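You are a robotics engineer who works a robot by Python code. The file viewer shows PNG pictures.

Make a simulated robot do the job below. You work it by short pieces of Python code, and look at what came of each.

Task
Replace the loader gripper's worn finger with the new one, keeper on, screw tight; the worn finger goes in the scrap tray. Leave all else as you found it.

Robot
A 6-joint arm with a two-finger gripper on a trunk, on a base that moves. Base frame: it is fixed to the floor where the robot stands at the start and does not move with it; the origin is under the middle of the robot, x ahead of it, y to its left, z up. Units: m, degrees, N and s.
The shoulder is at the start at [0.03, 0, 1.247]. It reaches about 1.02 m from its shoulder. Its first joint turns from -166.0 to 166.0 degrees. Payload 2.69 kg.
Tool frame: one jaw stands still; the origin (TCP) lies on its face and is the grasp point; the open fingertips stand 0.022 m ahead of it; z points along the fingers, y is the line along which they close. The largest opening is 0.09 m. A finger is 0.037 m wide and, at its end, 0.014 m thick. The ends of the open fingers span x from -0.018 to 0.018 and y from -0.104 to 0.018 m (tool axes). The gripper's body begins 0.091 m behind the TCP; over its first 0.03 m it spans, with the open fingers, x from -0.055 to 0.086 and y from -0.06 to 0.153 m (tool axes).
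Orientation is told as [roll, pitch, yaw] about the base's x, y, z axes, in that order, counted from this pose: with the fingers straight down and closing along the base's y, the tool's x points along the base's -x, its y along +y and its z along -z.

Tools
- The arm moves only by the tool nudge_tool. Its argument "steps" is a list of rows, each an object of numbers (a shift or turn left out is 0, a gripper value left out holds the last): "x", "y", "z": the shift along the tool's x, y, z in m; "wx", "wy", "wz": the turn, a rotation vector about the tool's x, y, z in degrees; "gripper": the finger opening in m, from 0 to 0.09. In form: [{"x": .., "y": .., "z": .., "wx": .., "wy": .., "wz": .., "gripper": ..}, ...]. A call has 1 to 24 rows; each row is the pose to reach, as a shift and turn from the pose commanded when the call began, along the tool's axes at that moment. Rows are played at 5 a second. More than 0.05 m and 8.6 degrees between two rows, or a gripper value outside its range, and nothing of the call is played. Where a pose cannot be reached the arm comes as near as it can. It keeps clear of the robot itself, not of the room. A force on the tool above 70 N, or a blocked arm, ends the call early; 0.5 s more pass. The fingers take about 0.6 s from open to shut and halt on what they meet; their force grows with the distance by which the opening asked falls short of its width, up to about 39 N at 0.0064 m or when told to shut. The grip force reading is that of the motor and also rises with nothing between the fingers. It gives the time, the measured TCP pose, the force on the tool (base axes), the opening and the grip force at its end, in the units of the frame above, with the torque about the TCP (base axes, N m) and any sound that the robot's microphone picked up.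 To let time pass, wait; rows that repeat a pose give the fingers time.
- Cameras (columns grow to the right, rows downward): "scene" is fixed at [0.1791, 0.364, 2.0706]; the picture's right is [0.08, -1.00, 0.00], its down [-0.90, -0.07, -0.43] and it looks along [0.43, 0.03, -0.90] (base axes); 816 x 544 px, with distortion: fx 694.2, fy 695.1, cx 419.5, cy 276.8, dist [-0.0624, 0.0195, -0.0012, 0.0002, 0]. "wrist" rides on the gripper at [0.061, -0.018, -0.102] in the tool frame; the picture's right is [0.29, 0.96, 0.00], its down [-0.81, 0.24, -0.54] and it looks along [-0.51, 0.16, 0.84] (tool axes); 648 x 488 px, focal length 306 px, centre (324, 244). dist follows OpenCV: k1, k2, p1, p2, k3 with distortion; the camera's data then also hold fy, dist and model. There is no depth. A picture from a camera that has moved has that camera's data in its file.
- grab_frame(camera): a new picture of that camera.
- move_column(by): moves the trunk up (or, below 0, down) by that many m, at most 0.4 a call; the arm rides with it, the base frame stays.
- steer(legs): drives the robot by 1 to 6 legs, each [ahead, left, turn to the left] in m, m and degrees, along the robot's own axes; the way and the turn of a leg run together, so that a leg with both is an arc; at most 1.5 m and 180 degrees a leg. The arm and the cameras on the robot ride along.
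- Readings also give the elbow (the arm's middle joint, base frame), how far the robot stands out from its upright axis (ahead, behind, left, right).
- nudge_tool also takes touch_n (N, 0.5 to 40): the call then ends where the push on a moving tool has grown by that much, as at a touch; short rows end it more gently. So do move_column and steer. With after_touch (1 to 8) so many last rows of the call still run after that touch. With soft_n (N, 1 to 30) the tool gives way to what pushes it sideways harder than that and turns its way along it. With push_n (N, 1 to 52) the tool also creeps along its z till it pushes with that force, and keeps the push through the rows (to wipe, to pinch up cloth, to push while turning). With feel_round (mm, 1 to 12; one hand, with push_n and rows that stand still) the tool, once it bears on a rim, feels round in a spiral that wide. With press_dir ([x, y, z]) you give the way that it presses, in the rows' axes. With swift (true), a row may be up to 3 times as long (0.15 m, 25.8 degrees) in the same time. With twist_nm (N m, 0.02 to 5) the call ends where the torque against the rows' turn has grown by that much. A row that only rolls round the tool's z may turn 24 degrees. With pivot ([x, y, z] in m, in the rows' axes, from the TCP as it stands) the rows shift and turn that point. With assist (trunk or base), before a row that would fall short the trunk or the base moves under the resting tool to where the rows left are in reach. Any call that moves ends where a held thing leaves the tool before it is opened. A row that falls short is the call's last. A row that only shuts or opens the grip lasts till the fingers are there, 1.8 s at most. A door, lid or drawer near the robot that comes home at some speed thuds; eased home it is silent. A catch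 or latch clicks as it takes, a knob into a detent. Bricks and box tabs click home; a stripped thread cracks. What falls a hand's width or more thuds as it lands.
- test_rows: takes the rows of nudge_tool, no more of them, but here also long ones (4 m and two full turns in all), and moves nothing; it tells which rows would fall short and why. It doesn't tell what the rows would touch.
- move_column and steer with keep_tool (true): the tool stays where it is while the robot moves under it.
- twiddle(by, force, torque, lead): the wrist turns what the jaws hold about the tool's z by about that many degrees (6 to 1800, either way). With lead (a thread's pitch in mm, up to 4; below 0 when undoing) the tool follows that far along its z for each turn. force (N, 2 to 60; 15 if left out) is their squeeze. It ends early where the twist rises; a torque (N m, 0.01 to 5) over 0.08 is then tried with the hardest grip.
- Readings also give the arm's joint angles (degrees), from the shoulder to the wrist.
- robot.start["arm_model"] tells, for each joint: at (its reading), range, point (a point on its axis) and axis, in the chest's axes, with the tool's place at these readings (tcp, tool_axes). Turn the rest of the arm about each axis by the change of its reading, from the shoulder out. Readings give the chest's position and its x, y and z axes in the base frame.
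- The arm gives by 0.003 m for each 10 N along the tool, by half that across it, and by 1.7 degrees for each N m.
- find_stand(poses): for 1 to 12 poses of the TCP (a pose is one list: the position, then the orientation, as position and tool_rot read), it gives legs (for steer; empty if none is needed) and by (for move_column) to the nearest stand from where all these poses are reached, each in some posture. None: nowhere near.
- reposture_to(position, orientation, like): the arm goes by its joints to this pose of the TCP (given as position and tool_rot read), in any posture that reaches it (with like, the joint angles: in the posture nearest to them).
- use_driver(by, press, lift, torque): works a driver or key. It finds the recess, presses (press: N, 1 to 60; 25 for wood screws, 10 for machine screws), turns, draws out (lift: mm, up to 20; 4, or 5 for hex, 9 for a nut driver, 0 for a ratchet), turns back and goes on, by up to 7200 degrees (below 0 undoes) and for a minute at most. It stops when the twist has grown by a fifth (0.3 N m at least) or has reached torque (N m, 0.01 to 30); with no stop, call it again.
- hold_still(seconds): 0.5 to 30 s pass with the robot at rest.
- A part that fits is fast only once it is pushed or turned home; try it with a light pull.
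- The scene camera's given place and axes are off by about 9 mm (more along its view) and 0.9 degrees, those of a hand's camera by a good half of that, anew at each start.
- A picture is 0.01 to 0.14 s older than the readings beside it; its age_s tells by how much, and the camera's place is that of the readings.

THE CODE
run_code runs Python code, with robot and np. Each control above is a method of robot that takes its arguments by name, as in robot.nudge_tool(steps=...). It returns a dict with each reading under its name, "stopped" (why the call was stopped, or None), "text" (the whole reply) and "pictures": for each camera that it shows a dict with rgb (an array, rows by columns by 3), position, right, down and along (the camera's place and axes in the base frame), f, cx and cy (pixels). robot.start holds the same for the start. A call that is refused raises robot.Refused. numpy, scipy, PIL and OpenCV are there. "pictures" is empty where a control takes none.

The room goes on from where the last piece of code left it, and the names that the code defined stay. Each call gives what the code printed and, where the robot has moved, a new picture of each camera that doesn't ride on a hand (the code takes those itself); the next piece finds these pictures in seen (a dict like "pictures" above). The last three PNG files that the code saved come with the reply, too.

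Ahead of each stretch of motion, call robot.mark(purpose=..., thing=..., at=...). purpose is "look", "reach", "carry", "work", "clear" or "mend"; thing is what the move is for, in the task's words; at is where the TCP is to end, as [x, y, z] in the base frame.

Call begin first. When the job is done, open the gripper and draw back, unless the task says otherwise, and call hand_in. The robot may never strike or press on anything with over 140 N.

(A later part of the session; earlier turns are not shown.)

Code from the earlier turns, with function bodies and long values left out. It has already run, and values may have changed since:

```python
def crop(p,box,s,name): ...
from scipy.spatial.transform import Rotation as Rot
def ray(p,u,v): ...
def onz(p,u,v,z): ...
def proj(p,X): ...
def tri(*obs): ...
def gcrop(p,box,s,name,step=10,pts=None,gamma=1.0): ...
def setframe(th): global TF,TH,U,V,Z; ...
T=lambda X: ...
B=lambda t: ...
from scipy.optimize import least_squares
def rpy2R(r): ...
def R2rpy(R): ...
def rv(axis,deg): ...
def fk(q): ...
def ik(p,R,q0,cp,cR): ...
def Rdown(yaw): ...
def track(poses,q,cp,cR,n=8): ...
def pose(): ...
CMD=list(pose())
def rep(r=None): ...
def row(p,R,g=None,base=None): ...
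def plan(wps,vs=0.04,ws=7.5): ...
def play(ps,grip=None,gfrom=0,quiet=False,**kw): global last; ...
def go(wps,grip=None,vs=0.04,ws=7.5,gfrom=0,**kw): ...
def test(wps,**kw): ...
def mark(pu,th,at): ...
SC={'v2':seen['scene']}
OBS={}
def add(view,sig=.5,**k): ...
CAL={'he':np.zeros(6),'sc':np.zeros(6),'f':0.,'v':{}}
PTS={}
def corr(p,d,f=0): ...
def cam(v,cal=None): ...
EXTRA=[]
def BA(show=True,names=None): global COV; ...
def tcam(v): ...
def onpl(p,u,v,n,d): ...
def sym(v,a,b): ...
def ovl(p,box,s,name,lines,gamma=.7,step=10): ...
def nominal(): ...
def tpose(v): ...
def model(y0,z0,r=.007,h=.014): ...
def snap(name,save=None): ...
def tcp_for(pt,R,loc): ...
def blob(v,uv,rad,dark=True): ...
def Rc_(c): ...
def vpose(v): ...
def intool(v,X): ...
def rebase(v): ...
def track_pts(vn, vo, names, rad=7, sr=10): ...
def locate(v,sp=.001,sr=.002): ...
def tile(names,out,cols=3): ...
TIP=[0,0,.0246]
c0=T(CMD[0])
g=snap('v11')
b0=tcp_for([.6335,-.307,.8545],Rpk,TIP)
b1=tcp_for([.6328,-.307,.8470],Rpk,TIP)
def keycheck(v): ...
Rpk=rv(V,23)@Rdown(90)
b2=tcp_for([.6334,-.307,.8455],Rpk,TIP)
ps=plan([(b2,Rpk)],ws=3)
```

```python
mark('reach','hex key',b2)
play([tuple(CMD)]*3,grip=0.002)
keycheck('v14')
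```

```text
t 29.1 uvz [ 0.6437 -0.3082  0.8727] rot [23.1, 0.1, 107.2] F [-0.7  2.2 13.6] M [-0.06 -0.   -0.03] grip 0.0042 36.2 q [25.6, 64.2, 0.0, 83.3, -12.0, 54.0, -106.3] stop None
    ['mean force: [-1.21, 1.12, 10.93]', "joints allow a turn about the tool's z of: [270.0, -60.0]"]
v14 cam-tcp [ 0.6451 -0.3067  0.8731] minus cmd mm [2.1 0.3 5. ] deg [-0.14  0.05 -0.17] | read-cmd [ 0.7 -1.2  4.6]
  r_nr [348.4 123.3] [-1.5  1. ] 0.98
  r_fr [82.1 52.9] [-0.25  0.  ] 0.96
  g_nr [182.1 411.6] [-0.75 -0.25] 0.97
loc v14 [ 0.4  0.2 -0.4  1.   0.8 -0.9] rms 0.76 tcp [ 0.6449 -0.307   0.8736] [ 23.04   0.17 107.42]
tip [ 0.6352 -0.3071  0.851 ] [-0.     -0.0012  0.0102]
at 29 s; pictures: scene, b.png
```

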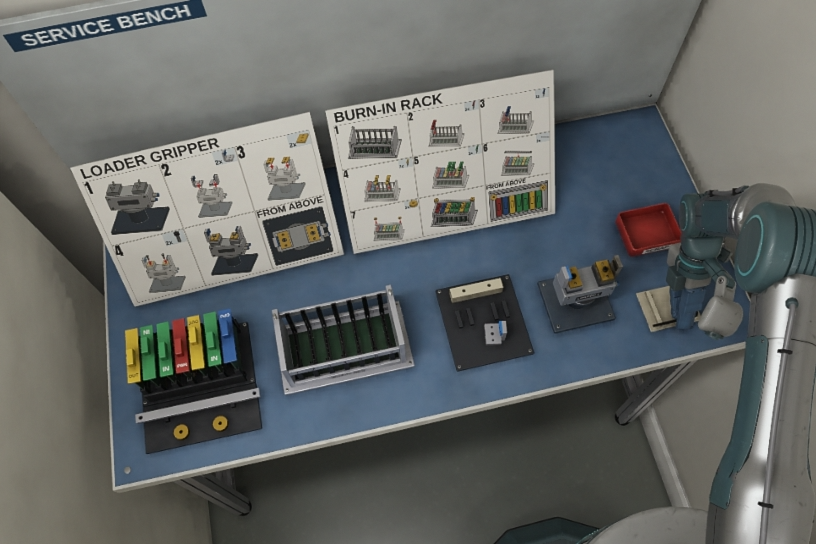

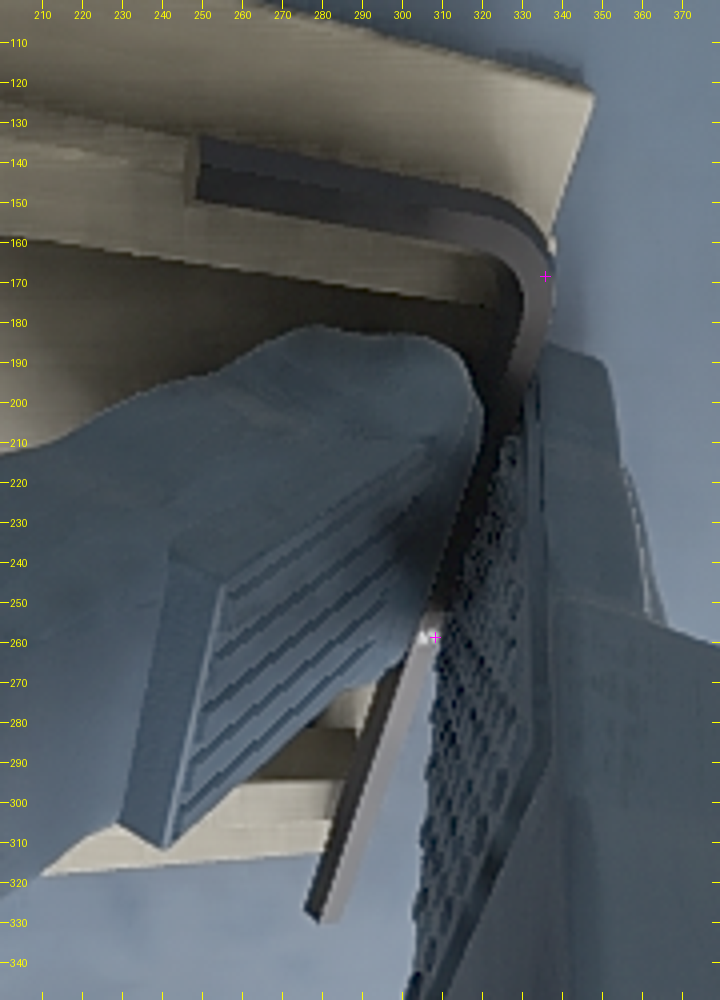

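```python
mark('mend','hex key',b2)
for dz in(.002,.004):
    play([(B(b2-[0,0,dz]),Rpk)]*3)
keycheck('v15')
```

```text
t 29.8 uvz [ 0.6437 -0.3082  0.8727] rot [23.0, 0.1, 107.2] F [-0.1  1.3 17.6] M [ 0.03  0.04 -0.02] grip 0.0042 36.5 q [25.6, 64.2, 0.0, 83.4, -12.0, 53.9, -106.4] stop None
    ['mean force: [-0.12, 2.5, 17.17]', "joints allow a turn about the tool's z of: [270.0, -60.0]"]
t 30.5 uvz [ 0.6437 -0.3082  0.8726] rot [23.1, 0.1, 107.2] F [-1.3  1.7 25.3] M [ 0.02  0.04 -0.06] grip 0.0042 35.9 q [25.6, 64.3, 0.0, 83.0, -12.0, 54.1, -106.4] stop None
    ['mean force: [-1.14, 1.42, 24.66]', "joints allow a turn about the tool's z of: [270.0, -60.0]"]
v15 cam-tcp [ 0.6451 -0.3067  0.873 ] minus cmd mm [2.1 0.3 8.9] deg [-0.15  0.06 -0.15] | read-cmd [ 0.7 -1.2  8.5]
  r_nr [348.4 123.5] [-1.5  1. ] 0.98
  r_fr [81.6 53.5] [-0.5  0.5] 0.96
  g_nr [181.9 411.8] [-0.75 -0.25] 0.95
loc v15 [ 0.4  0.1 -0.4  0.7  0.6 -0.7] rms 0.56 tcp [ 0.6448 -0.3071  0.8735] [ 23.05   0.17 107.41]
tip [ 0.6352 -0.3071  0.8509] [-0.0001 -0.0012  0.01  ]
at 31 s; pictures: scene, b.png
```

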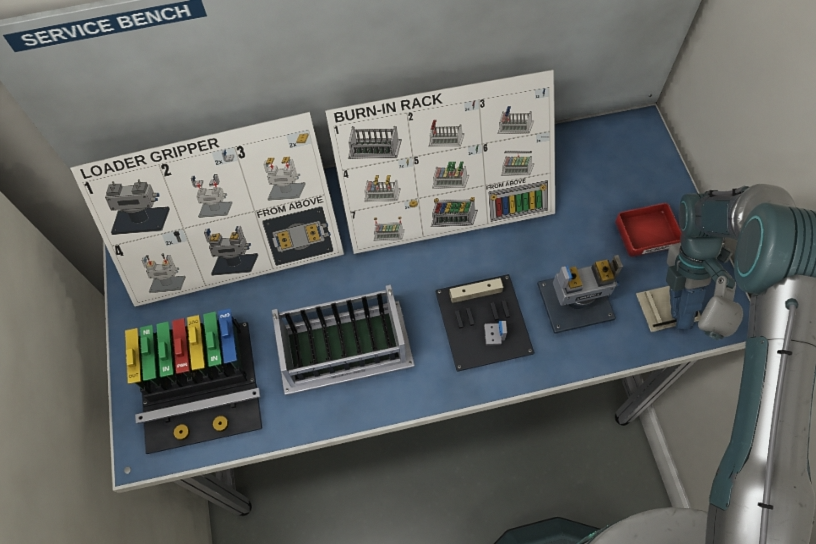

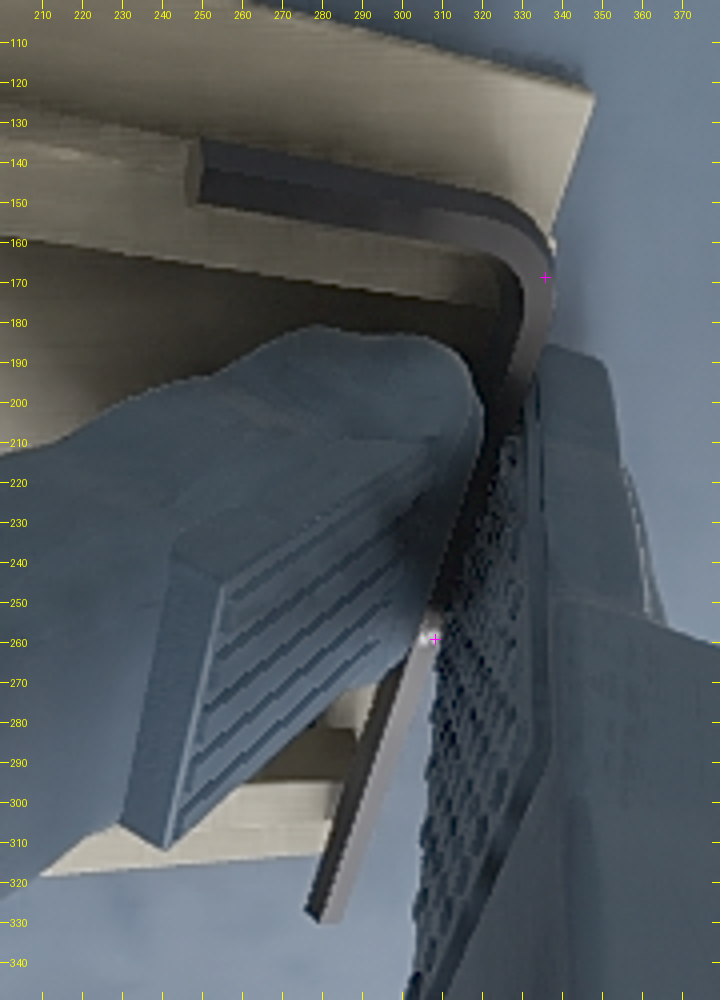

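```python
Rpk=rv(V,19)@Rdown(90)
b3=tcp_for([.6325,-.307,.8415],Rpk,TIP)
play([tuple(CMD)]*2+[(B(b3),Rpk)]*3,grip=0.0085)
keycheck('v16')
```

```text
t 32.6 uvz [ 0.6448 -0.3083  0.8734] rot [18.6, 0.0, 107.3] F [ 4.1 -2.6 23.4] M [ 0.24  0.06 -0.03] grip 0.0081 0.1 q [26.4, 61.9, 0.0, 87.5, -11.0, 47.7, -107.5] stop None
    ['mean force: [6.68, 0.26, 21.65]', "joints allow a turn about the tool's z of: [280.0, -60.0]"]
v16 cam-tcp [ 0.6458 -0.3087  0.8756] minus cmd mm [ 5.3 -1.7 10.9] deg [-0.11 -0.41 -0.12] | read-cmd [ 4.3 -1.3  8.6]
  r_nr [351.3 125.6] [-0.5 -2. ] 0.98
  r_fr [95.7 55. ] [-5.25 -4.75] 0.96
  g_nr [183.2 404.6] [-2.5  1. ] 0.96
loc v16 [ 0.3  0.3  1.5  0.6  1.1 -1. ] rms 0.23 tcp [ 0.6447 -0.3079  0.8748] [ 18.6    0.12 107.47]
tip [ 0.6369 -0.3079  0.8515] [-0.0009 -0.0009  0.0113]
at 33 s; pictures: scene, b.png
```

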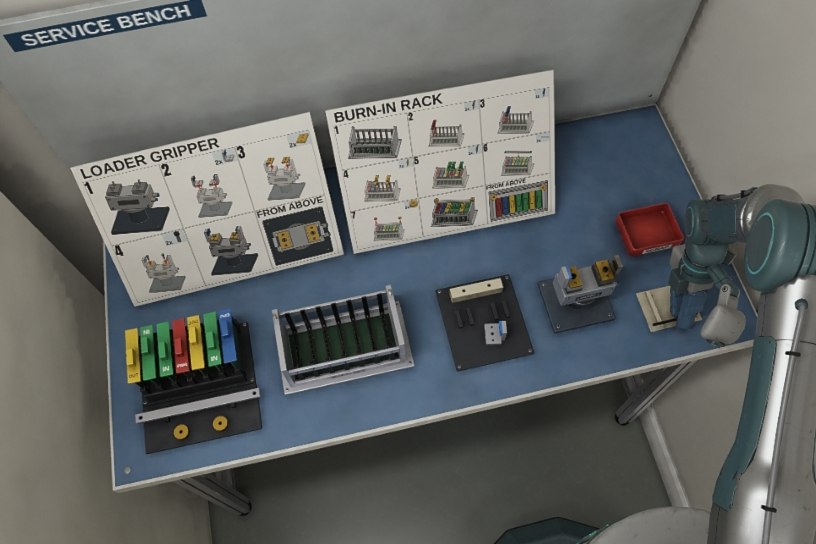

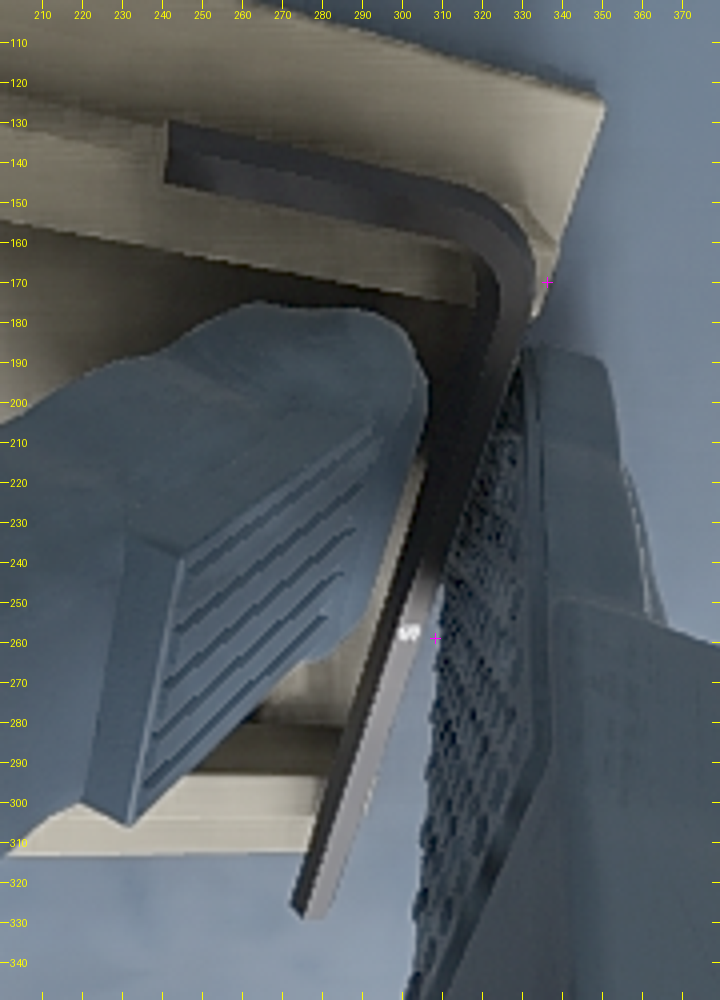

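```python
Rpk=rv(V,16)@Rdown(90)
c1=tcp_for([.6345,-.307,.8535],Rpk,TIP);c2=tcp_for([.6333,-.307,.8525],Rpk,TIP);c3=tcp_for([.6340,-.307,.8480],Rpk,TIP);c4=tcp_for([.6340,-.307,.8435],Rpk,TIP)
play([(B((c1+b3)/2),Rpk),(B(c1),Rpk),(B(c2),Rpk),(B(c2),Rpk),(B(c3),Rpk),(B(c3),Rpk),(B(c4),Rpk),(B(c4),Rpk),(B(c4),Rpk)],grip=0.0125,gfrom=1)
keycheck('v17')
```

```text
t 34.5 uvz [ 0.6409 -0.307   0.8715] rot [15.8, 0.1, 107.3] F [-4.3  2.9 17.8] M [-0.04 -0.04 -0.06] grip 0.0121 0.1 q [26.8, 60.8, 0.0, 90.3, -10.4, 43.5, -108.1] stop None
    ['mean force: [-3.36, 1.43, 16.7]', "joints allow a turn about the tool's z of: [280.0, -60.0]"]
v17 cam-tcp [ 0.6421 -0.3059  0.8725] minus cmd mm [1.4 1.1 5.4] deg [-0.27 -0.16 -0.13] | read-cmd [ 0.2 -0.   4.4]
  r_nr [349.8 122.3] [-1.75  0.75] 0.97
  r_fr [87.3 45.8] [-2.25  0.25] 0.97
  g_nr [178.5 404.5] [-1.75  0.25] 0.95
loc v17 [ 0.6 -0.1 -0.1  0.5  0.9 -1. ] rms 0.25 tcp [ 0.6415 -0.3063  0.8726] [ 15.84   0.28 107.46]
tip [ 0.6348 -0.3064  0.849 ] [ 0.0006 -0.0029  0.0084]
at 35 s; pictures: scene, b.png
```

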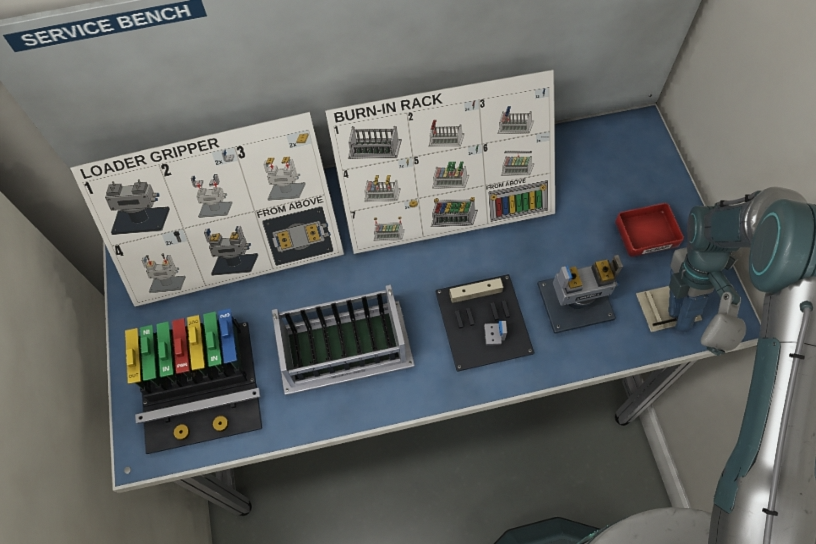

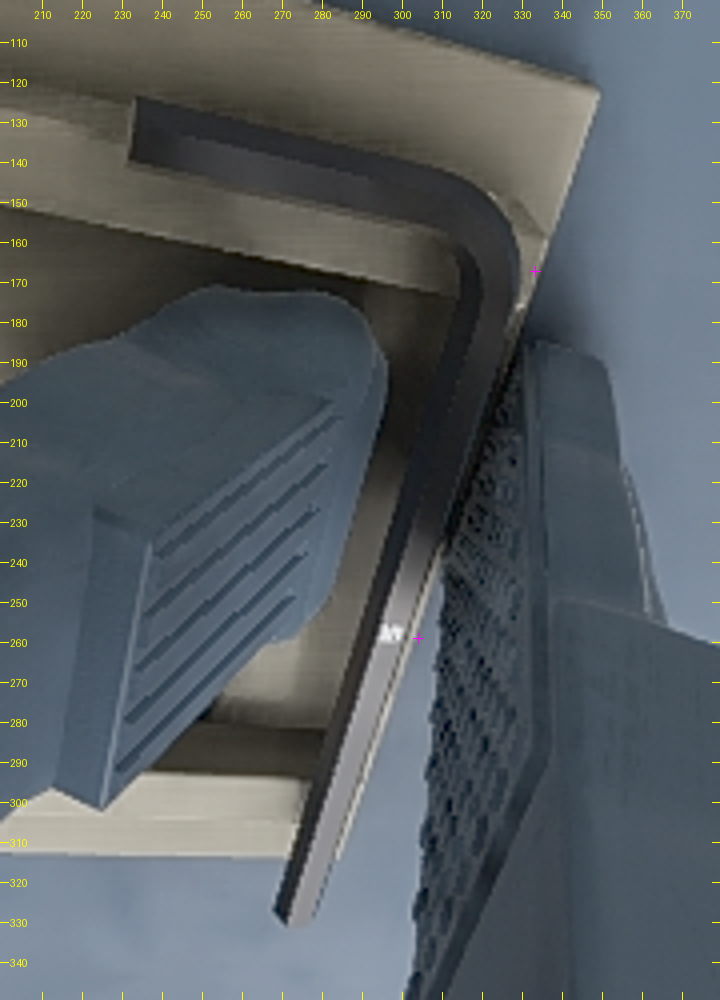

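```python
play([tuple(CMD)],grip=0.0)
keycheck('v18')
```

```text
t 39.7 uvz [ 0.6409 -0.3071  0.8711] rot [16.2, 0.0, 107.2] F [-3.3  2.5 18.3] M [ 0.06  0.18 -0.04] grip 0.0054 18.0 q [26.8, 61.0, 0.0, 89.9, -10.3, 44.0, -108.1] stop None
    ['mean force: [-3.97, 1.1, 17.3]', "joints allow a turn about the tool's z of: [280.0, -60.0]"]
v18 cam-tcp [ 0.6415 -0.3069  0.8727] minus cmd mm [0.7 0.1 5.6] deg [-0.13  0.32 -0.13] | read-cmd [ 0.1 -0.1  4. ]
  r_nr [349.7 122.8] [ 1.  -0.5] 0.98
  r_fr [85.4 47.2] [-0.25 -1.25] 0.98
  g_nr [178.8 405.4] [0.  0.5] 0.95
loc v18 [-0.3  0.   0.5  0.3  0.1 -0.2] rms 0.1 tcp [ 0.6416 -0.3066  0.8723] [ 16.32   0.14 107.39]
tip [ 0.6347 -0.3066  0.8487] [ 0.0004 -0.0028  0.008 ]
at 40 s; pictures: scene, b.png
```

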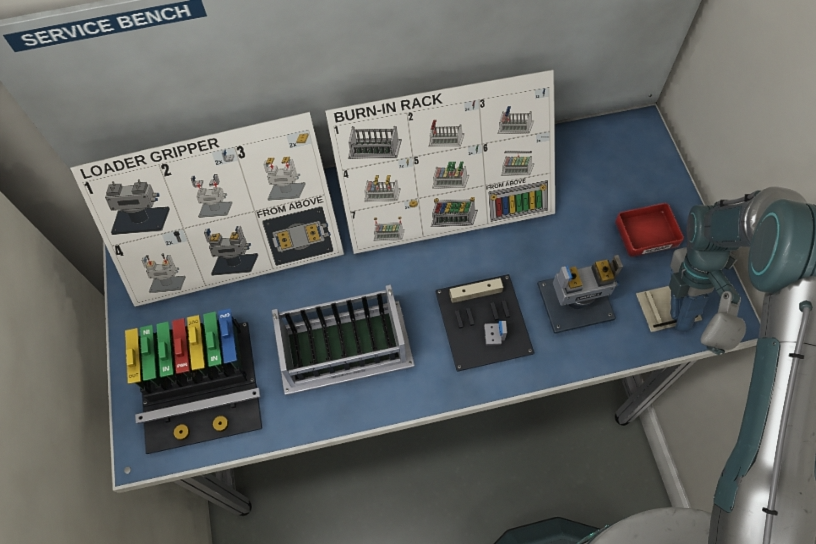

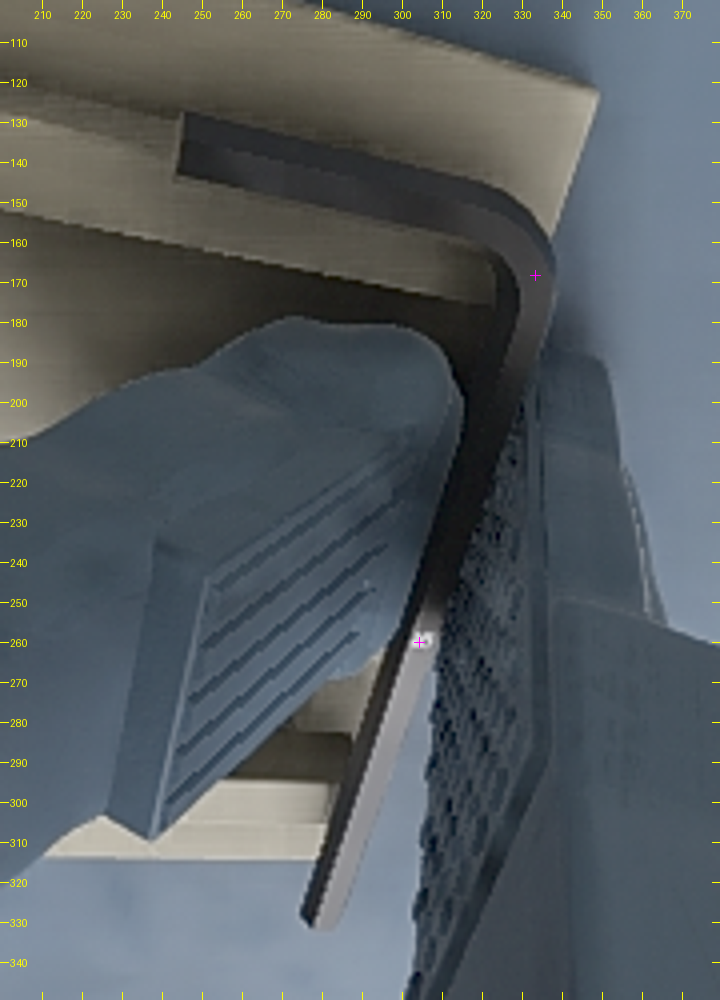

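```python
c0=T(CMD[0])
mark('carry','hex key',[.79,.085,.94])
go([(c0+[.001,0,.008],Rpk),(c0+[.010,0,.018],Rpk)],vs=.004)
keycheck('v19')
```

```text
t 41.4 uvz [ 0.6504 -0.3075  0.8833] rot [16.0, 0.1, 107.3] F [0.6 0.3 0.1] M [-0.01  0.    0.02] grip 0.0053 18.2 q [26.5, 59.8, 0.0, 89.4, -9.9, 45.4, -108.4] stop None
    ["joints allow a turn about the tool's z of: [280.0, -60.0]"]
v19 cam-tcp [ 0.6508 -0.307   0.8848] minus cmd mm [-0.  -0.  -0.3] deg [-0.11  0.   -0.22] | read-cmd [-0.4 -0.5 -1.8]
  r_nr [358.4 122.3] [-0.75  1.25] 0.98
  r_fr [135.3  57.1] [0.75 1.5 ] 0.97
  g_nr [197.1 383.9] [-0.5  -0.25] 0.95
loc v19 [ 0.2 -0.1 -0.7  0.6  0.7 -1. ] rms 0.25 tcp [ 0.6508 -0.3076  0.8853] [ 15.99   0.12 107.35]
tip [ 0.644  -0.3076  0.8617] [-0.0006  0.0025  0.0231]
at 41 s; pictures: scene, b.png
```

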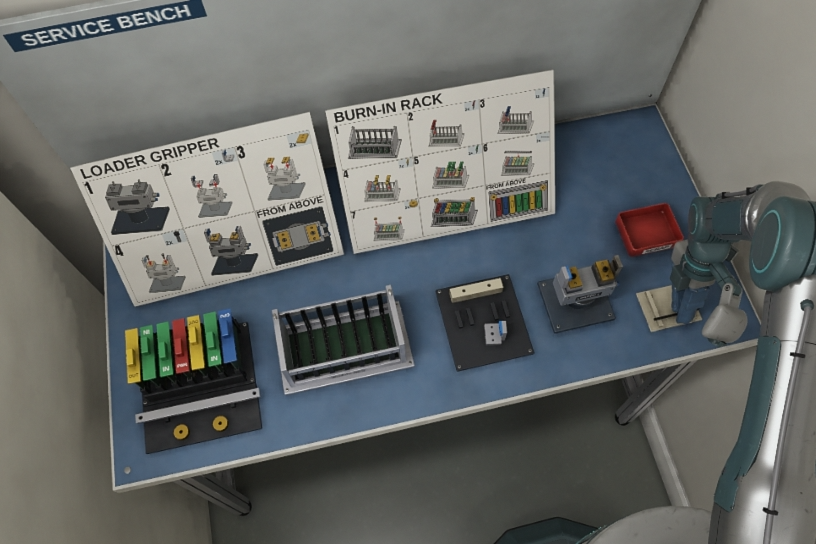

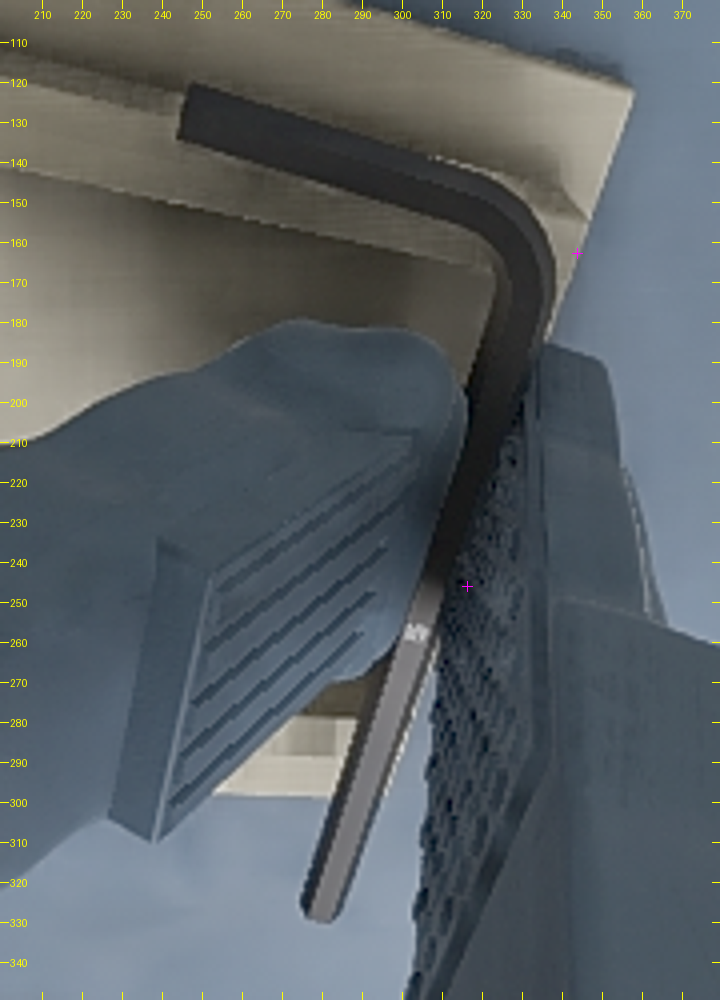

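```python
last=robot.hold_still(seconds=1.0);rep()
g=snap('v20')
gcrop(g,(200,100,380,350),4,'b.png',gamma=.6)
for v,a,b in [('v18',(244.3,135.5),(279.5,330)),('v19',(245.3,127.5),(280,327.5))]:
    print(v,onpl(tcam(v),*a,[1,0,0],.0305),onpl(tcam(v),*b,[1,0,0],-.0622))
```

```text
t 42.4 uvz [ 0.6505 -0.3076  0.8831] rot [15.9, 0.1, 107.2] F [ 0.1 -0.4  0.8] M [ 0.04 -0.01  0.01] grip 0.0053 18.2 q [26.5, 59.8, 0.0, 89.4, -9.9, 45.3, -108.3] stop None
    ['mean force: [-0.2, -0.06, -0.09]']
v20 cam-tcp [ 0.6508 -0.3071  0.8846] minus cmd mm [ 0.  -0.1 -0.5] deg [-0.13 -0.04 -0.23] | read-cmd [-0.3 -0.6 -2. ]
v18 [ 0.0305 -0.0344  0.0009] [-0.0622 -0.0023  0.0076]
v19 [ 0.0305 -0.0362  0.0105] [-0.0622 -0.0022  0.0093]
at 42 s; pictures: scene, b.png
```

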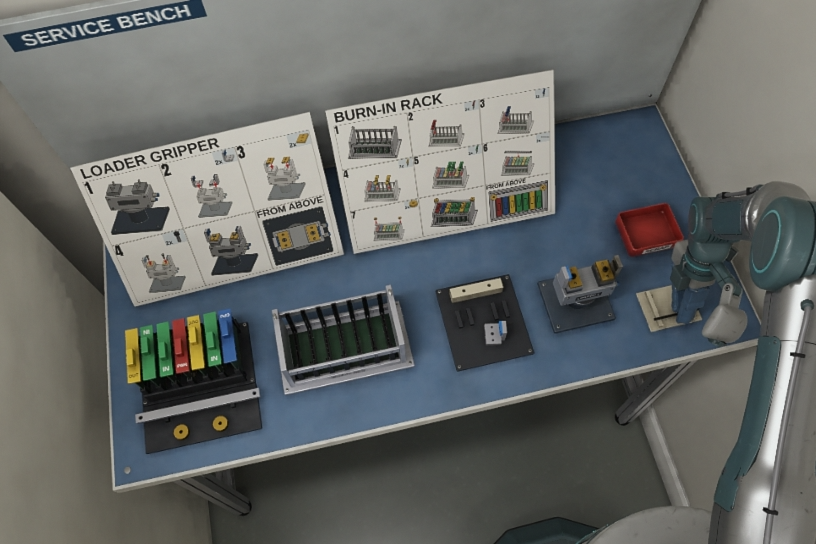

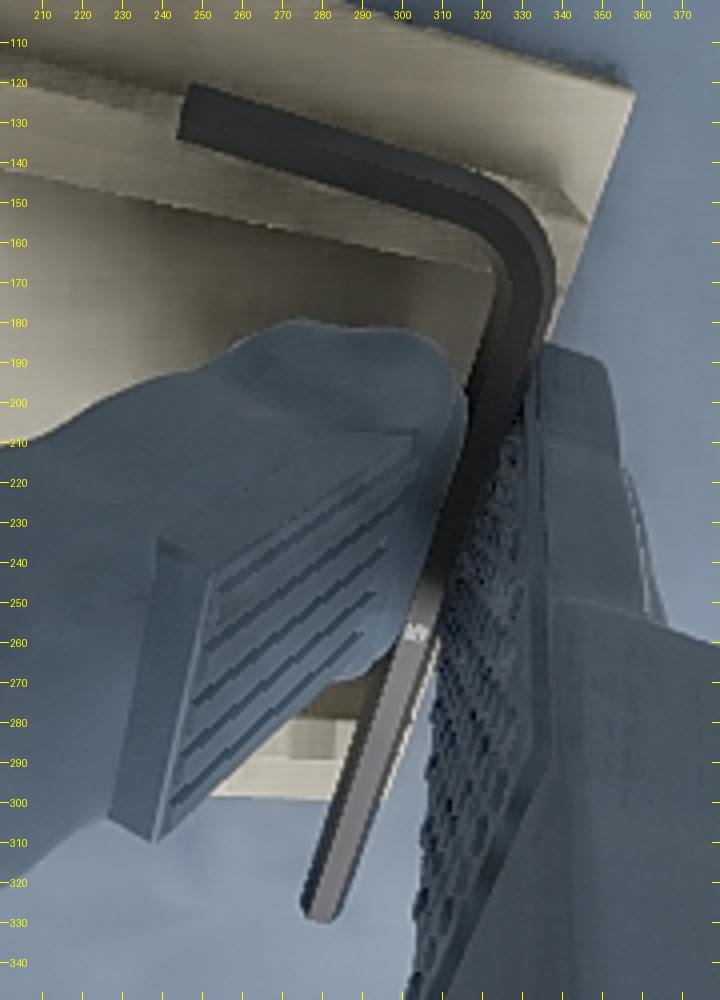

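```python
SC['v20']=seen['scene']
def sc_in_tool(v):
    p,R=tpose(v);c=dict(cam('sc'));c['position']=R.T@(c['position']-p)
    for k in('right','down','along'): c[k]=R.T@c[k]
    return c
print('bracket head',tri((sc_in_tool('v2'),691,152),(sc_in_tool('v3'),719,186),(sc_in_tool('v20'),724,323)))
print('new blade top',T(tri((cam('sc'),504,326.5),(cam('v0'),488.5,364),(cam('v1'),441.7,312))[0]))
print('rack top nr',T(tri((cam('sc'),408,345),(cam('v1'),553,352))[0]))
def Rhor(hd):
    z=rv(Z,hd)@U;return np.stack([Z,np.cross(z,Z),z],1)
Rin=Rhor(-12)
KT=np.array([-.0622,-.0025,.0088])
HL=np.array([.7917,.0848,.878])
pin_=tcp_for(HL+[0,0,.035],Rin,KT);print(pin_)
cp=np.array(last['chest position']);cR=np.array(last['chest axes']).T
qa,_=ik(B([.655,-.29,1.0]),Rpk,last['joint angles'],cp,cR)
qb,e=ik(B(pin_+[-.01,0,.05]),Rin,[-20,55,0,115,-140,70,0],cp,cR);print(qa.round(),qb.round(),e)
wp=[([.655,-.29,1.0],Rpk)]
for s in(.25,.5,.75,1):
    p,R,_=fk(qa+(qb-qa)*s);p=cp+cR@p;R=Rot.from_matrix(cR@R).as_matrix();print(s,T(p),'z',T(R[:,2]).round(2),'key',T(p+R@KT),'br',T(p+R@[0,.15,-.12]))
```

```text
bracket head (array([-0.0228,  0.1241, -0.1239]), [array([0.9, 0.5]), array([-0.5, -0.2]), array([0.3, 0.1])])
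new blade top [0.6957 0.0356 0.8965]
rack top nr [0.6775 0.2187 0.9573]
[0.7826 0.0842 0.9752]
[  25.   47.    0.   93.   -8.   54. -109.] [ -26.   62.    0.  120. -142.   92.    2.] 2.48110215437852e-15
0.25 [ 0.6085 -0.2776  0.9932] z [-0.49 -0.5  -0.71] key [ 0.5879 -0.2283  0.96  ] br [ 0.5443 -0.2183  1.1642]
0.5 [ 0.6591 -0.2564  1.0219] z [-0.13 -0.93 -0.35] key [ 0.6275 -0.2415  0.9697] br [ 0.5491 -0.1574  1.1443]
0.75 [ 0.7534 -0.136   1.0397] z [ 0.54 -0.84 -0.08] key [ 0.7407 -0.1486  0.9794] br [ 0.5714 -0.1152  1.0975]
1 [0.7726 0.0842 1.0252] z [ 0.98 -0.21 -0.  ] key [0.7817 0.0848 0.963 ] br [ 0.624  -0.0376  1.0252]
at 42 s; pictures: none, as the robot has not moved
```

```python
Rs=[Rot.from_matrix(cR@fk(qa+(qb-qa)*s)[1]).as_matrix() for s in(.25,.5,.75)]
wp=[([.653,-.30,.97],Rpk),([.648,-.27,1.045],Rs[0]),([.675,-.20,1.09],Rs[1]),([.735,-.07,1.095],Rs[2]),([.778,.078,1.045],Rin),(pin_,Rin)]
test(wp,ws=8.4)
ps=plan(wp,ws=8.4)
def clear(ps,extra=[]):
    boxes={'loader':([.70,-.205,.85],[.76,-.065,1.0]),'rack':([.675,.205,.85],[.82,.45,.965]),'newf':([.68,.028,.85],[.725,.072,.897]),'wall':([0,-.6,0],[1.2,-.483,2]),'poster':([.925,-.15,.85],[1.1,.8,1.1]),'tray':([.79,-.37,.85],[.89,-.26,.882])}
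    sp=[((-.023,.124,-.124),.045),((.068,-.02,-.11),.022),((0,-.035,-.105),.035),((0,.02,-.1),.03),((0,0,-.15),.042),((0,0,-.238),.065),((0,.005,.01),.018),((0,.01,-.04),.022)]+extra
    out={}
    for n,(lo,hi) in boxes.items():
        out[n]=round(min(np.linalg.norm(T(p+R@np.array(c))-np.clip(T(p+R@np.array(c)),lo,hi))-r for p,R in ps for c,r in sp),3)
    print(out);return out
o=clear(ps,[(KT,.003)])
if min(o.values())>.012:
    mark('carry','hex key',pin_)
    play(ps)
    g=snap('v21','a.png')
```

```text
25 rows; qmin [ -27.   46.    0.   90. -143.   47. -109.] qmax [ 26.  70.   0. 122.  -9.  93.   2.] end [ -25.   70.    0.  114. -143.   93.    2.]
every row is in reach
{'loader': np.float64(0.031), 'rack': np.float64(0.031), 'newf': np.float64(0.036), 'wall': np.float64(0.087), 'poster': np.float64(0.116), 'tray': np.float64(0.104)}
t 49.2 uvz [0.7818 0.0828 0.9721] rot [152.4, 89.9, -22.4] F [ 0.1  0.7 -0.6] M [0.01 0.01 0.01] grip 0.0053 18.0 q [-25.3, 69.7, 0.0, 114.4, -142.3, 93.4, 2.5] stop None
    ["joints allow a turn about the tool's z of: [170.0, -170.0]"]
v21 cam-tcp [0.7817 0.0853 0.9747] minus cmd mm [-0.9  1.1 -0.5] deg [-0.09 -0.12 -0.23] | read-cmd [-0.8 -1.3 -3.1]
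at 49 s; pictures: scene, a.png
```

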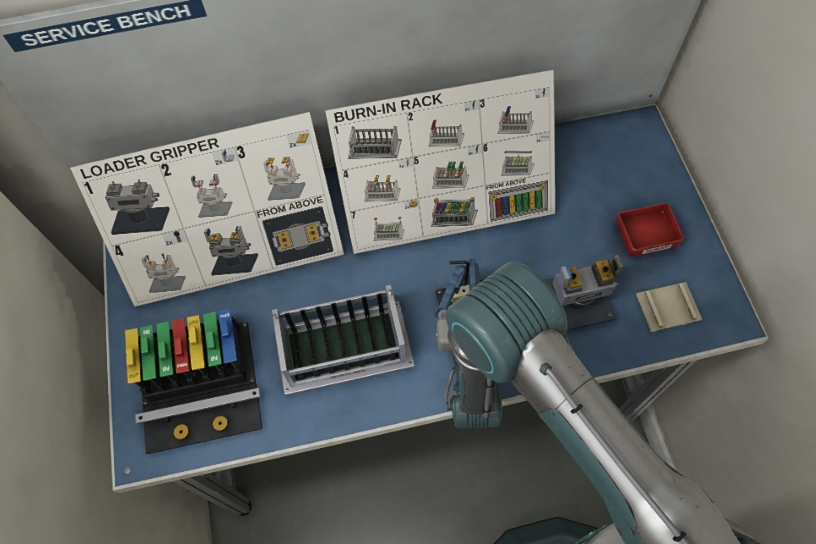

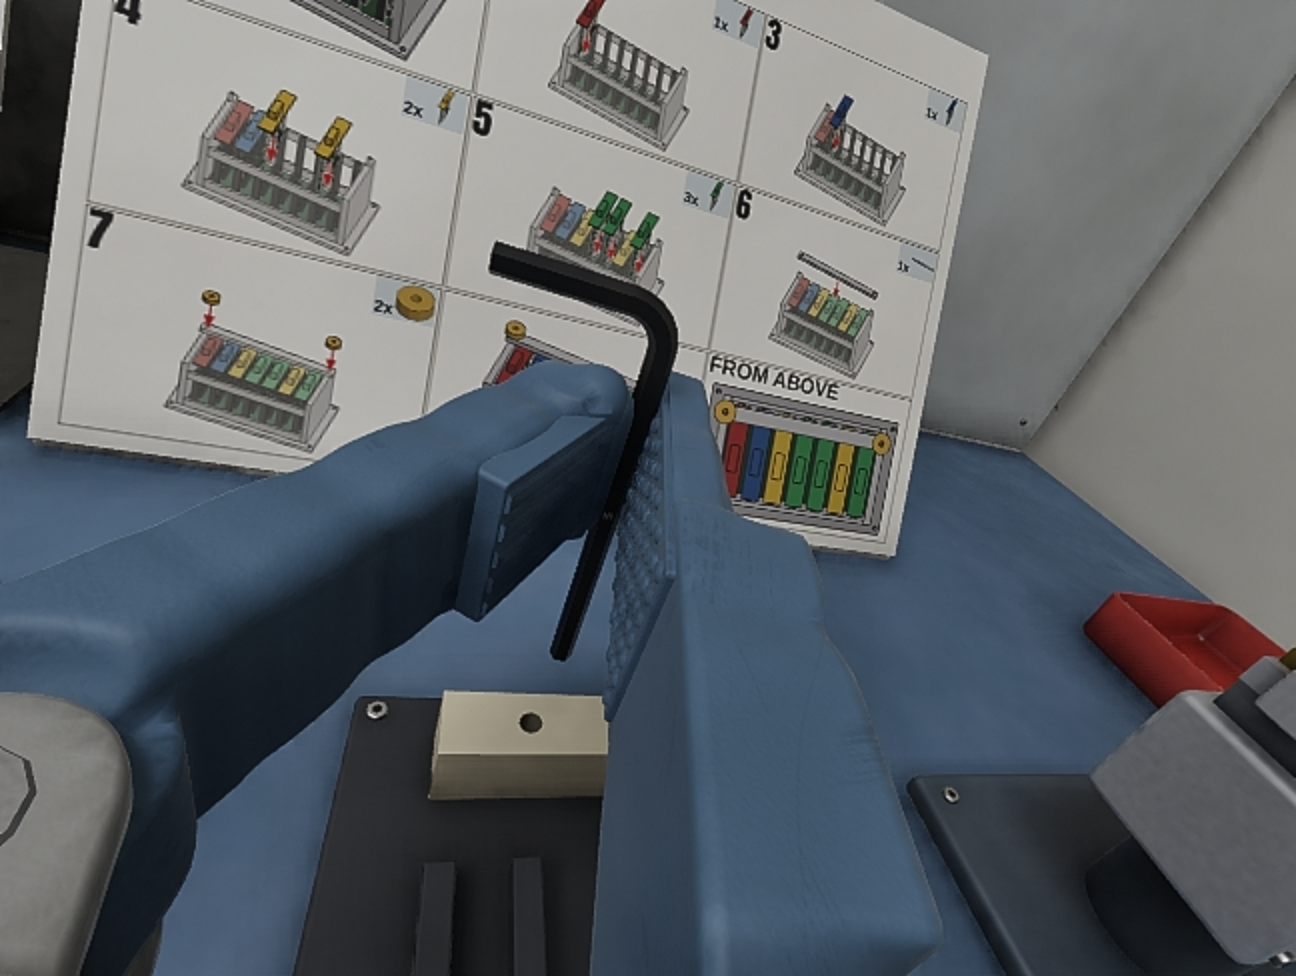

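```python
SC['v21']=seen['scene']
gcrop(g,(170,310,310,410),9,'a.png',gamma=.8,step=5,pts=proj(cam('v21'),[PTS['bh_l'],PTS['pl_fl']]))
gcrop(g,(455,380,495,420),10,'a1.png',step=5)
gcrop(SC['v21'],(440,250,485,300),10,'a2.png',step=5,gamma=.7)
tile(['a1.png','a2.png'],'b.png',2)
print(blob('v21',(265,361),8))
```

```text
(np.float64(264.51), np.float64(361.0))
at 49 s; pictures: a1.png, a2.png, b.png
```

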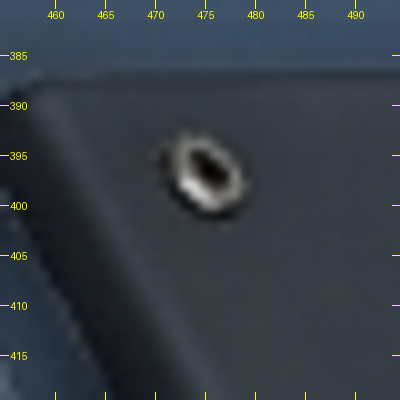

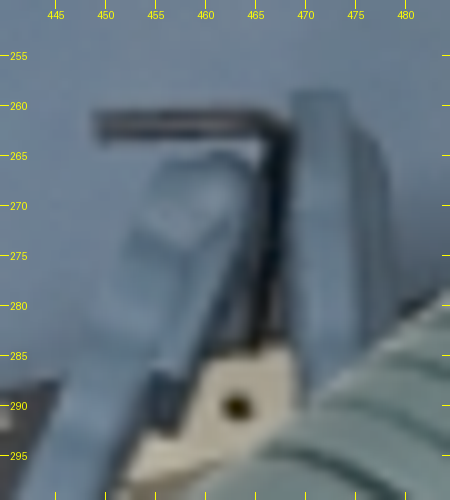

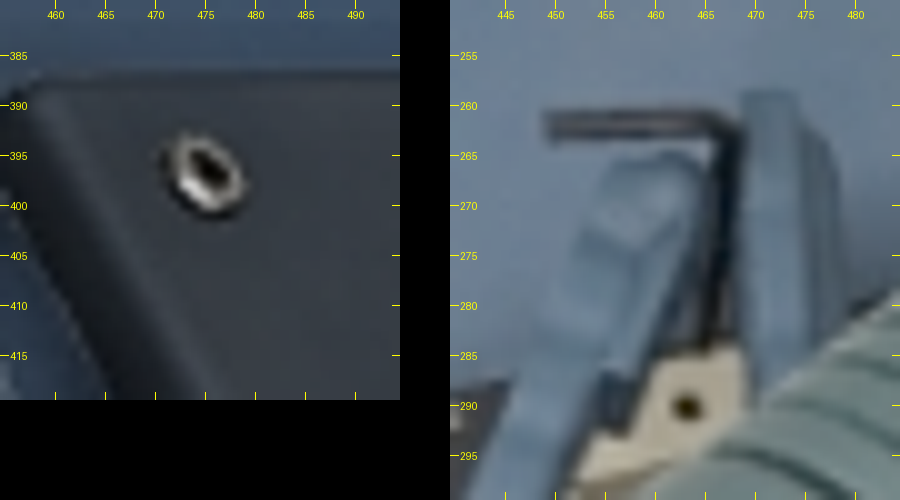

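View /workdir/runs/start0/a.png

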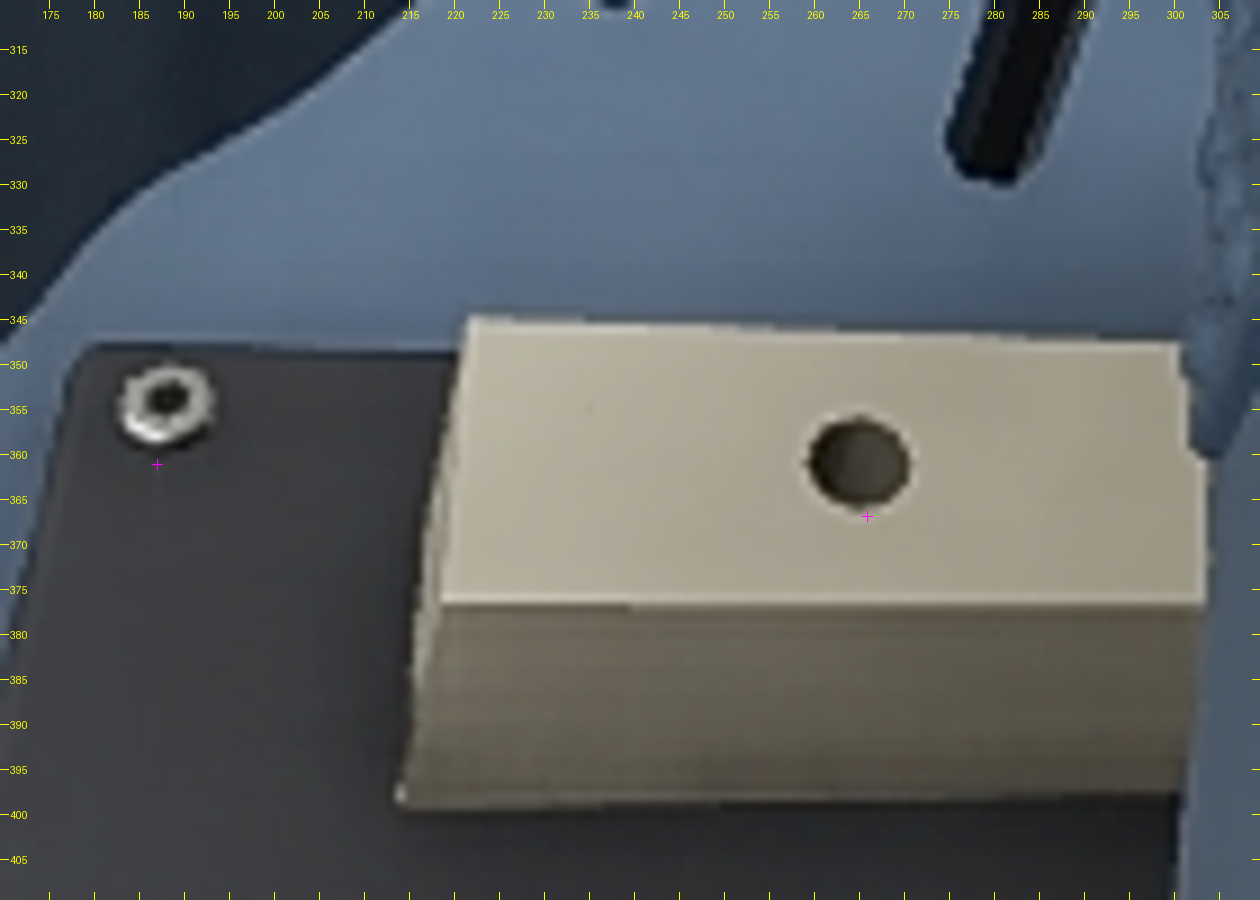

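```python
for k in [k for k in OBS if k[0] not in('sc','v0','v1','v2','v3','v4','v5')]: del OBS[k]
del OBS[('v5','ktip')],OBS[('v4','ktip')]
add('v21',bh_l=(265,361),pl_fl=(188,354),g_fl=(475.3,396.5))
def BA(show=True,names=None,skip=()):
    cnt={}
    for v,n in OBS:
        if v not in skip: cnt.setdefault(n,[]).append(v)
    ns=[n for n in cnt if len(cnt[n])>1];vs=sorted({v for v,n in OBS if v!='sc' and v not in skip})
    for n in ns:
        if n not in PTS: PTS[n]=tri(*[(cam(v),*OBS[(v,n)][0]) for v in cnt[n]])[0]
    by={v:[n for n in ns if (v,n) in OBS] for v in vs+['sc']}
    ix={n:i for i,n in enumerate(ns)}
    UV={v:np.array([OBS[(v,n)][0] for n in l]) for v,l in by.items()};SG={v:np.array([OBS[(v,n)][1] for n in l])[:,None] for v,l in by.items()}
    def un(x):
        return {'he':x[:6],'sc':x[6:12],'f':x[12],'v':{v:x[13+6*i:19+6*i] for i,v in enumerate(vs)}},x[13+6*len(vs):].reshape(-1,3)
    def f(x):
        cal,X=un(x);r=[cal['he']/np.r_[[.003]*3,[.008]*3],cal['sc']/np.r_[.007,.007,.012,[.012]*3],[cal['f']/.5]]
        for v in vs: r.append(cal['v'][v]/np.r_[[.0008]*3,[.0015]*3])
        for v,l in by.items():
            if l: r.append(((proj(cam(v,cal),X[[ix[n] for n in l]])-UV[v])/SG[v]).ravel())
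        D={n:X[ix[n]] for n in ns}
        for e in EXTRA: r.append(np.atleast_1d(e(cal,D)))
        return np.concatenate(r)
    x0=np.r_[CAL['he'],CAL['sc'],CAL['f'],np.concatenate([CAL['v'].get(v,np.zeros(6)) for v in vs]),np.concatenate([PTS[n] for n in ns])]
    s=least_squares(f,x0,x_scale='jac',loss='soft_l1',f_scale=2.)
    cal,X=un(s.x);old=CAL['v'];CAL.update(cal);CAL['v']={**old,**cal['v']}
    sd=np.sqrt(np.diag(np.linalg.inv(s.jac.T@s.jac)))
    for n in ns: PTS[n]=X[ix[n]]
    print('cost',round(s.cost,1),'n',len(s.fun)-len(x0),'he',cal['he'],'sd',sd[:6],'f',round(cal['f'],2))
    if show:
        for n in (names or ns):
            i=13+6*len(vs)+3*ix[n]
            print(n,T(PTS[n]),(sd[i:i+3]*1e3).round(1),{v:round(float(np.linalg.norm(proj(cam(v),PTS[n])[0]-OBS[(v,n)][0])),1) for v in cnt[n]})
BA(names=['bh_l','bh_r','pl_fl','g_fl','g_nr','kmark','ktip','r_nr','tc','sR'])
print({v:(CAL['v'][v]*1e3).round(1) for v in('v2','v3','v4','v5','v21')})
print(tcam('v21')['position'],'fixed tip',sym('v2',(331,187),(310,243)))
c=cam('v21');hz=PTS['bh_l'][2]
print('hole dia',np.linalg.norm(onz(c,259.2,361,hz)-onz(c,270.7,361,hz)),'block',T(onz(c,218.4,376.5,hz)),T(onz(c,221.3,344.6,hz)),[T(onz(c,214.3,399.5,z)) for z in(.853,.855)])
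print('hole in tool',intool('v21',PTS['bh_l']))
mk=onpl(tcam('v21'),303.7,257.5,[0,1,0],-.0026);print('mark',mk)
for x in(-.061,-.062,-.063): print(onpl(tcam('v21'),279.7,325.8,[1,0,0],x))
print('key top via scene',tri((sc_in_tool('v21'),448.8,262),(tcam('v21'),245.3,128.5)))
```

```text
cost 16.2 n 123 he [ 0.0024  0.0016 -0.0012  0.0039 -0.0006 -0.0128] sd [0.0007 0.0008 0.001  0.0019 0.002  0.0029] f -0.0
bh_l [0.7931 0.0862 0.8789] [1.4 1.  1.3] {'sc': 0.2, 'v0': 0.3, 'v1': 0.2, 'v21': 0.2}
bh_r [0.793  0.0361 0.8789] [1.5 1.2 1.4] {'sc': 0.1, 'v0': 0.1}
pl_fl [0.8118 0.1293 0.8582] [1.5 1.2 1.2] {'sc': 0.2, 'v0': 0.6, 'v21': 0.1}
g_fl [ 0.7755 -0.0697  0.8647] [1.6 1.4 2. ] {'sc': 0.3, 'v21': 0.1}
g_nr [ 0.6862 -0.1744  0.862 ] [0.5 0.6 1.1] {'v2': 0.2, 'sc': 0.2, 'v3': 0.2, 'v4': 0.1, 'v5': 0.2}
kmark [ 0.6555 -0.2922  0.8679] [0.5 0.5 1.1] {'v2': 0.2, 'sc': 0.4, 'v3': 0.2, 'v4': 0.0, 'v5': 0.1}
ktip [ 0.6554 -0.2449  0.8642] [0.5 0.5 1.6] {'v1': 0.1, 'v2': 0.2, 'sc': 0.5, 'v3': 0.1}
r_nr [ 0.636  -0.3481  0.8529] [0.6 0.6 1.1] {'v1': 0.2, 'v2': 0.1, 'sc': 0.1, 'v4': 0.2, 'v5': 0.3}
tc [ 0.5749 -0.4562  0.8492] [0.9 0.8 1.5] {'v1': 0.2, 'v2': 0.0, 'v3': 0.0, 'sc': 0.1, 'v0': 0.1}
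sR [ 0.7312 -0.153   0.9797] [1.3 0.8 3.4] {'v2': 0.0, 'sc': 0.1}
{'v2': array([-0. ,  0.2, -0.1, -0.1, -0.4,  0.3]), 'v3': array([-0. , -0.1,  0.2, -0. , -0.1,  0.2]), 'v4': array([-0.7, -0.6, -0.2,  0.3, -0.7,  0.3]), 'v5': array([ 0.5,  0.4,  0.2,  0.1,  0.8, -0.9]), 'v21': array([ 0.2,  0.1, -0.2, -0.2,  0.2,  0.1])}
[ 0.0611 -0.0155 -0.1039] fixed tip (array([0.0149, 0.001 , 0.0193]), array([-0.0149,  0.0002,  0.0193]))
hole dia 0.006738811874663979 block [0.7833 0.1115 0.8789] [0.8036 0.1114 0.8789] [array([0.7853, 0.1109, 0.853 ]), array([0.7842, 0.111 , 0.855 ])]
hole in tool [-0.0958 -0.0036  0.011 ]
mark [-0.0116 -0.0026  0.0015]
[-0.061  -0.0024  0.0076]
[-0.062  -0.0023  0.0085]
[-0.063  -0.0022  0.0094]
key top via scene (array([ 0.031 , -0.0354,  0.0071]), [array([-0. ,  0.1]), array([0.3, 0. ])])
at 49 s; pictures: none, as the robot has not moved
```

```python
KT=np.array([-.061,-.0024,.0075]);TIP=[0,0,.023]
HL=T(PTS['bh_l']);rebase('v21')
t1=tcp_for(HL+[0,0,.003],Rin,KT)
go([(t1,Rin)],vs=.012)
g=snap('v22')
add('v22',**track_pts('v22','v21',['pl_fl','g_fl']))
gcrop(g,(215,295,315,385),11,'a.png',gamma=.7,step=5,pts=proj(cam('v22'),[PTS['bh_l']]))
```

```text
t 50.4 uvz [0.788  0.0848 0.9437] rot [148.1, 89.8, -26.2] F [-0.5 -0.6 -0.5] M [-0.01 -0.07  0.02] grip 0.0053 18.0 q [-24.9, 74.0, 0.0, 110.4, -143.1, 93.9, 2.7] stop None
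    ["joints allow a turn about the tool's z of: [170.0, -170.0]"]
v22 cam-tcp [0.7883 0.0861 0.9435] minus cmd mm [3.  0.7 0.6] deg [-0.16 -0.17  0.16] | read-cmd [ 2.7 -0.6  0.8]
  pl_fl [193.4 328.2] [ 1.25 -0.75] 0.81
  g_fl [507.  381.3] [-2.25 -0.75] 0.93
at 50 s; pictures: scene, a.png
```

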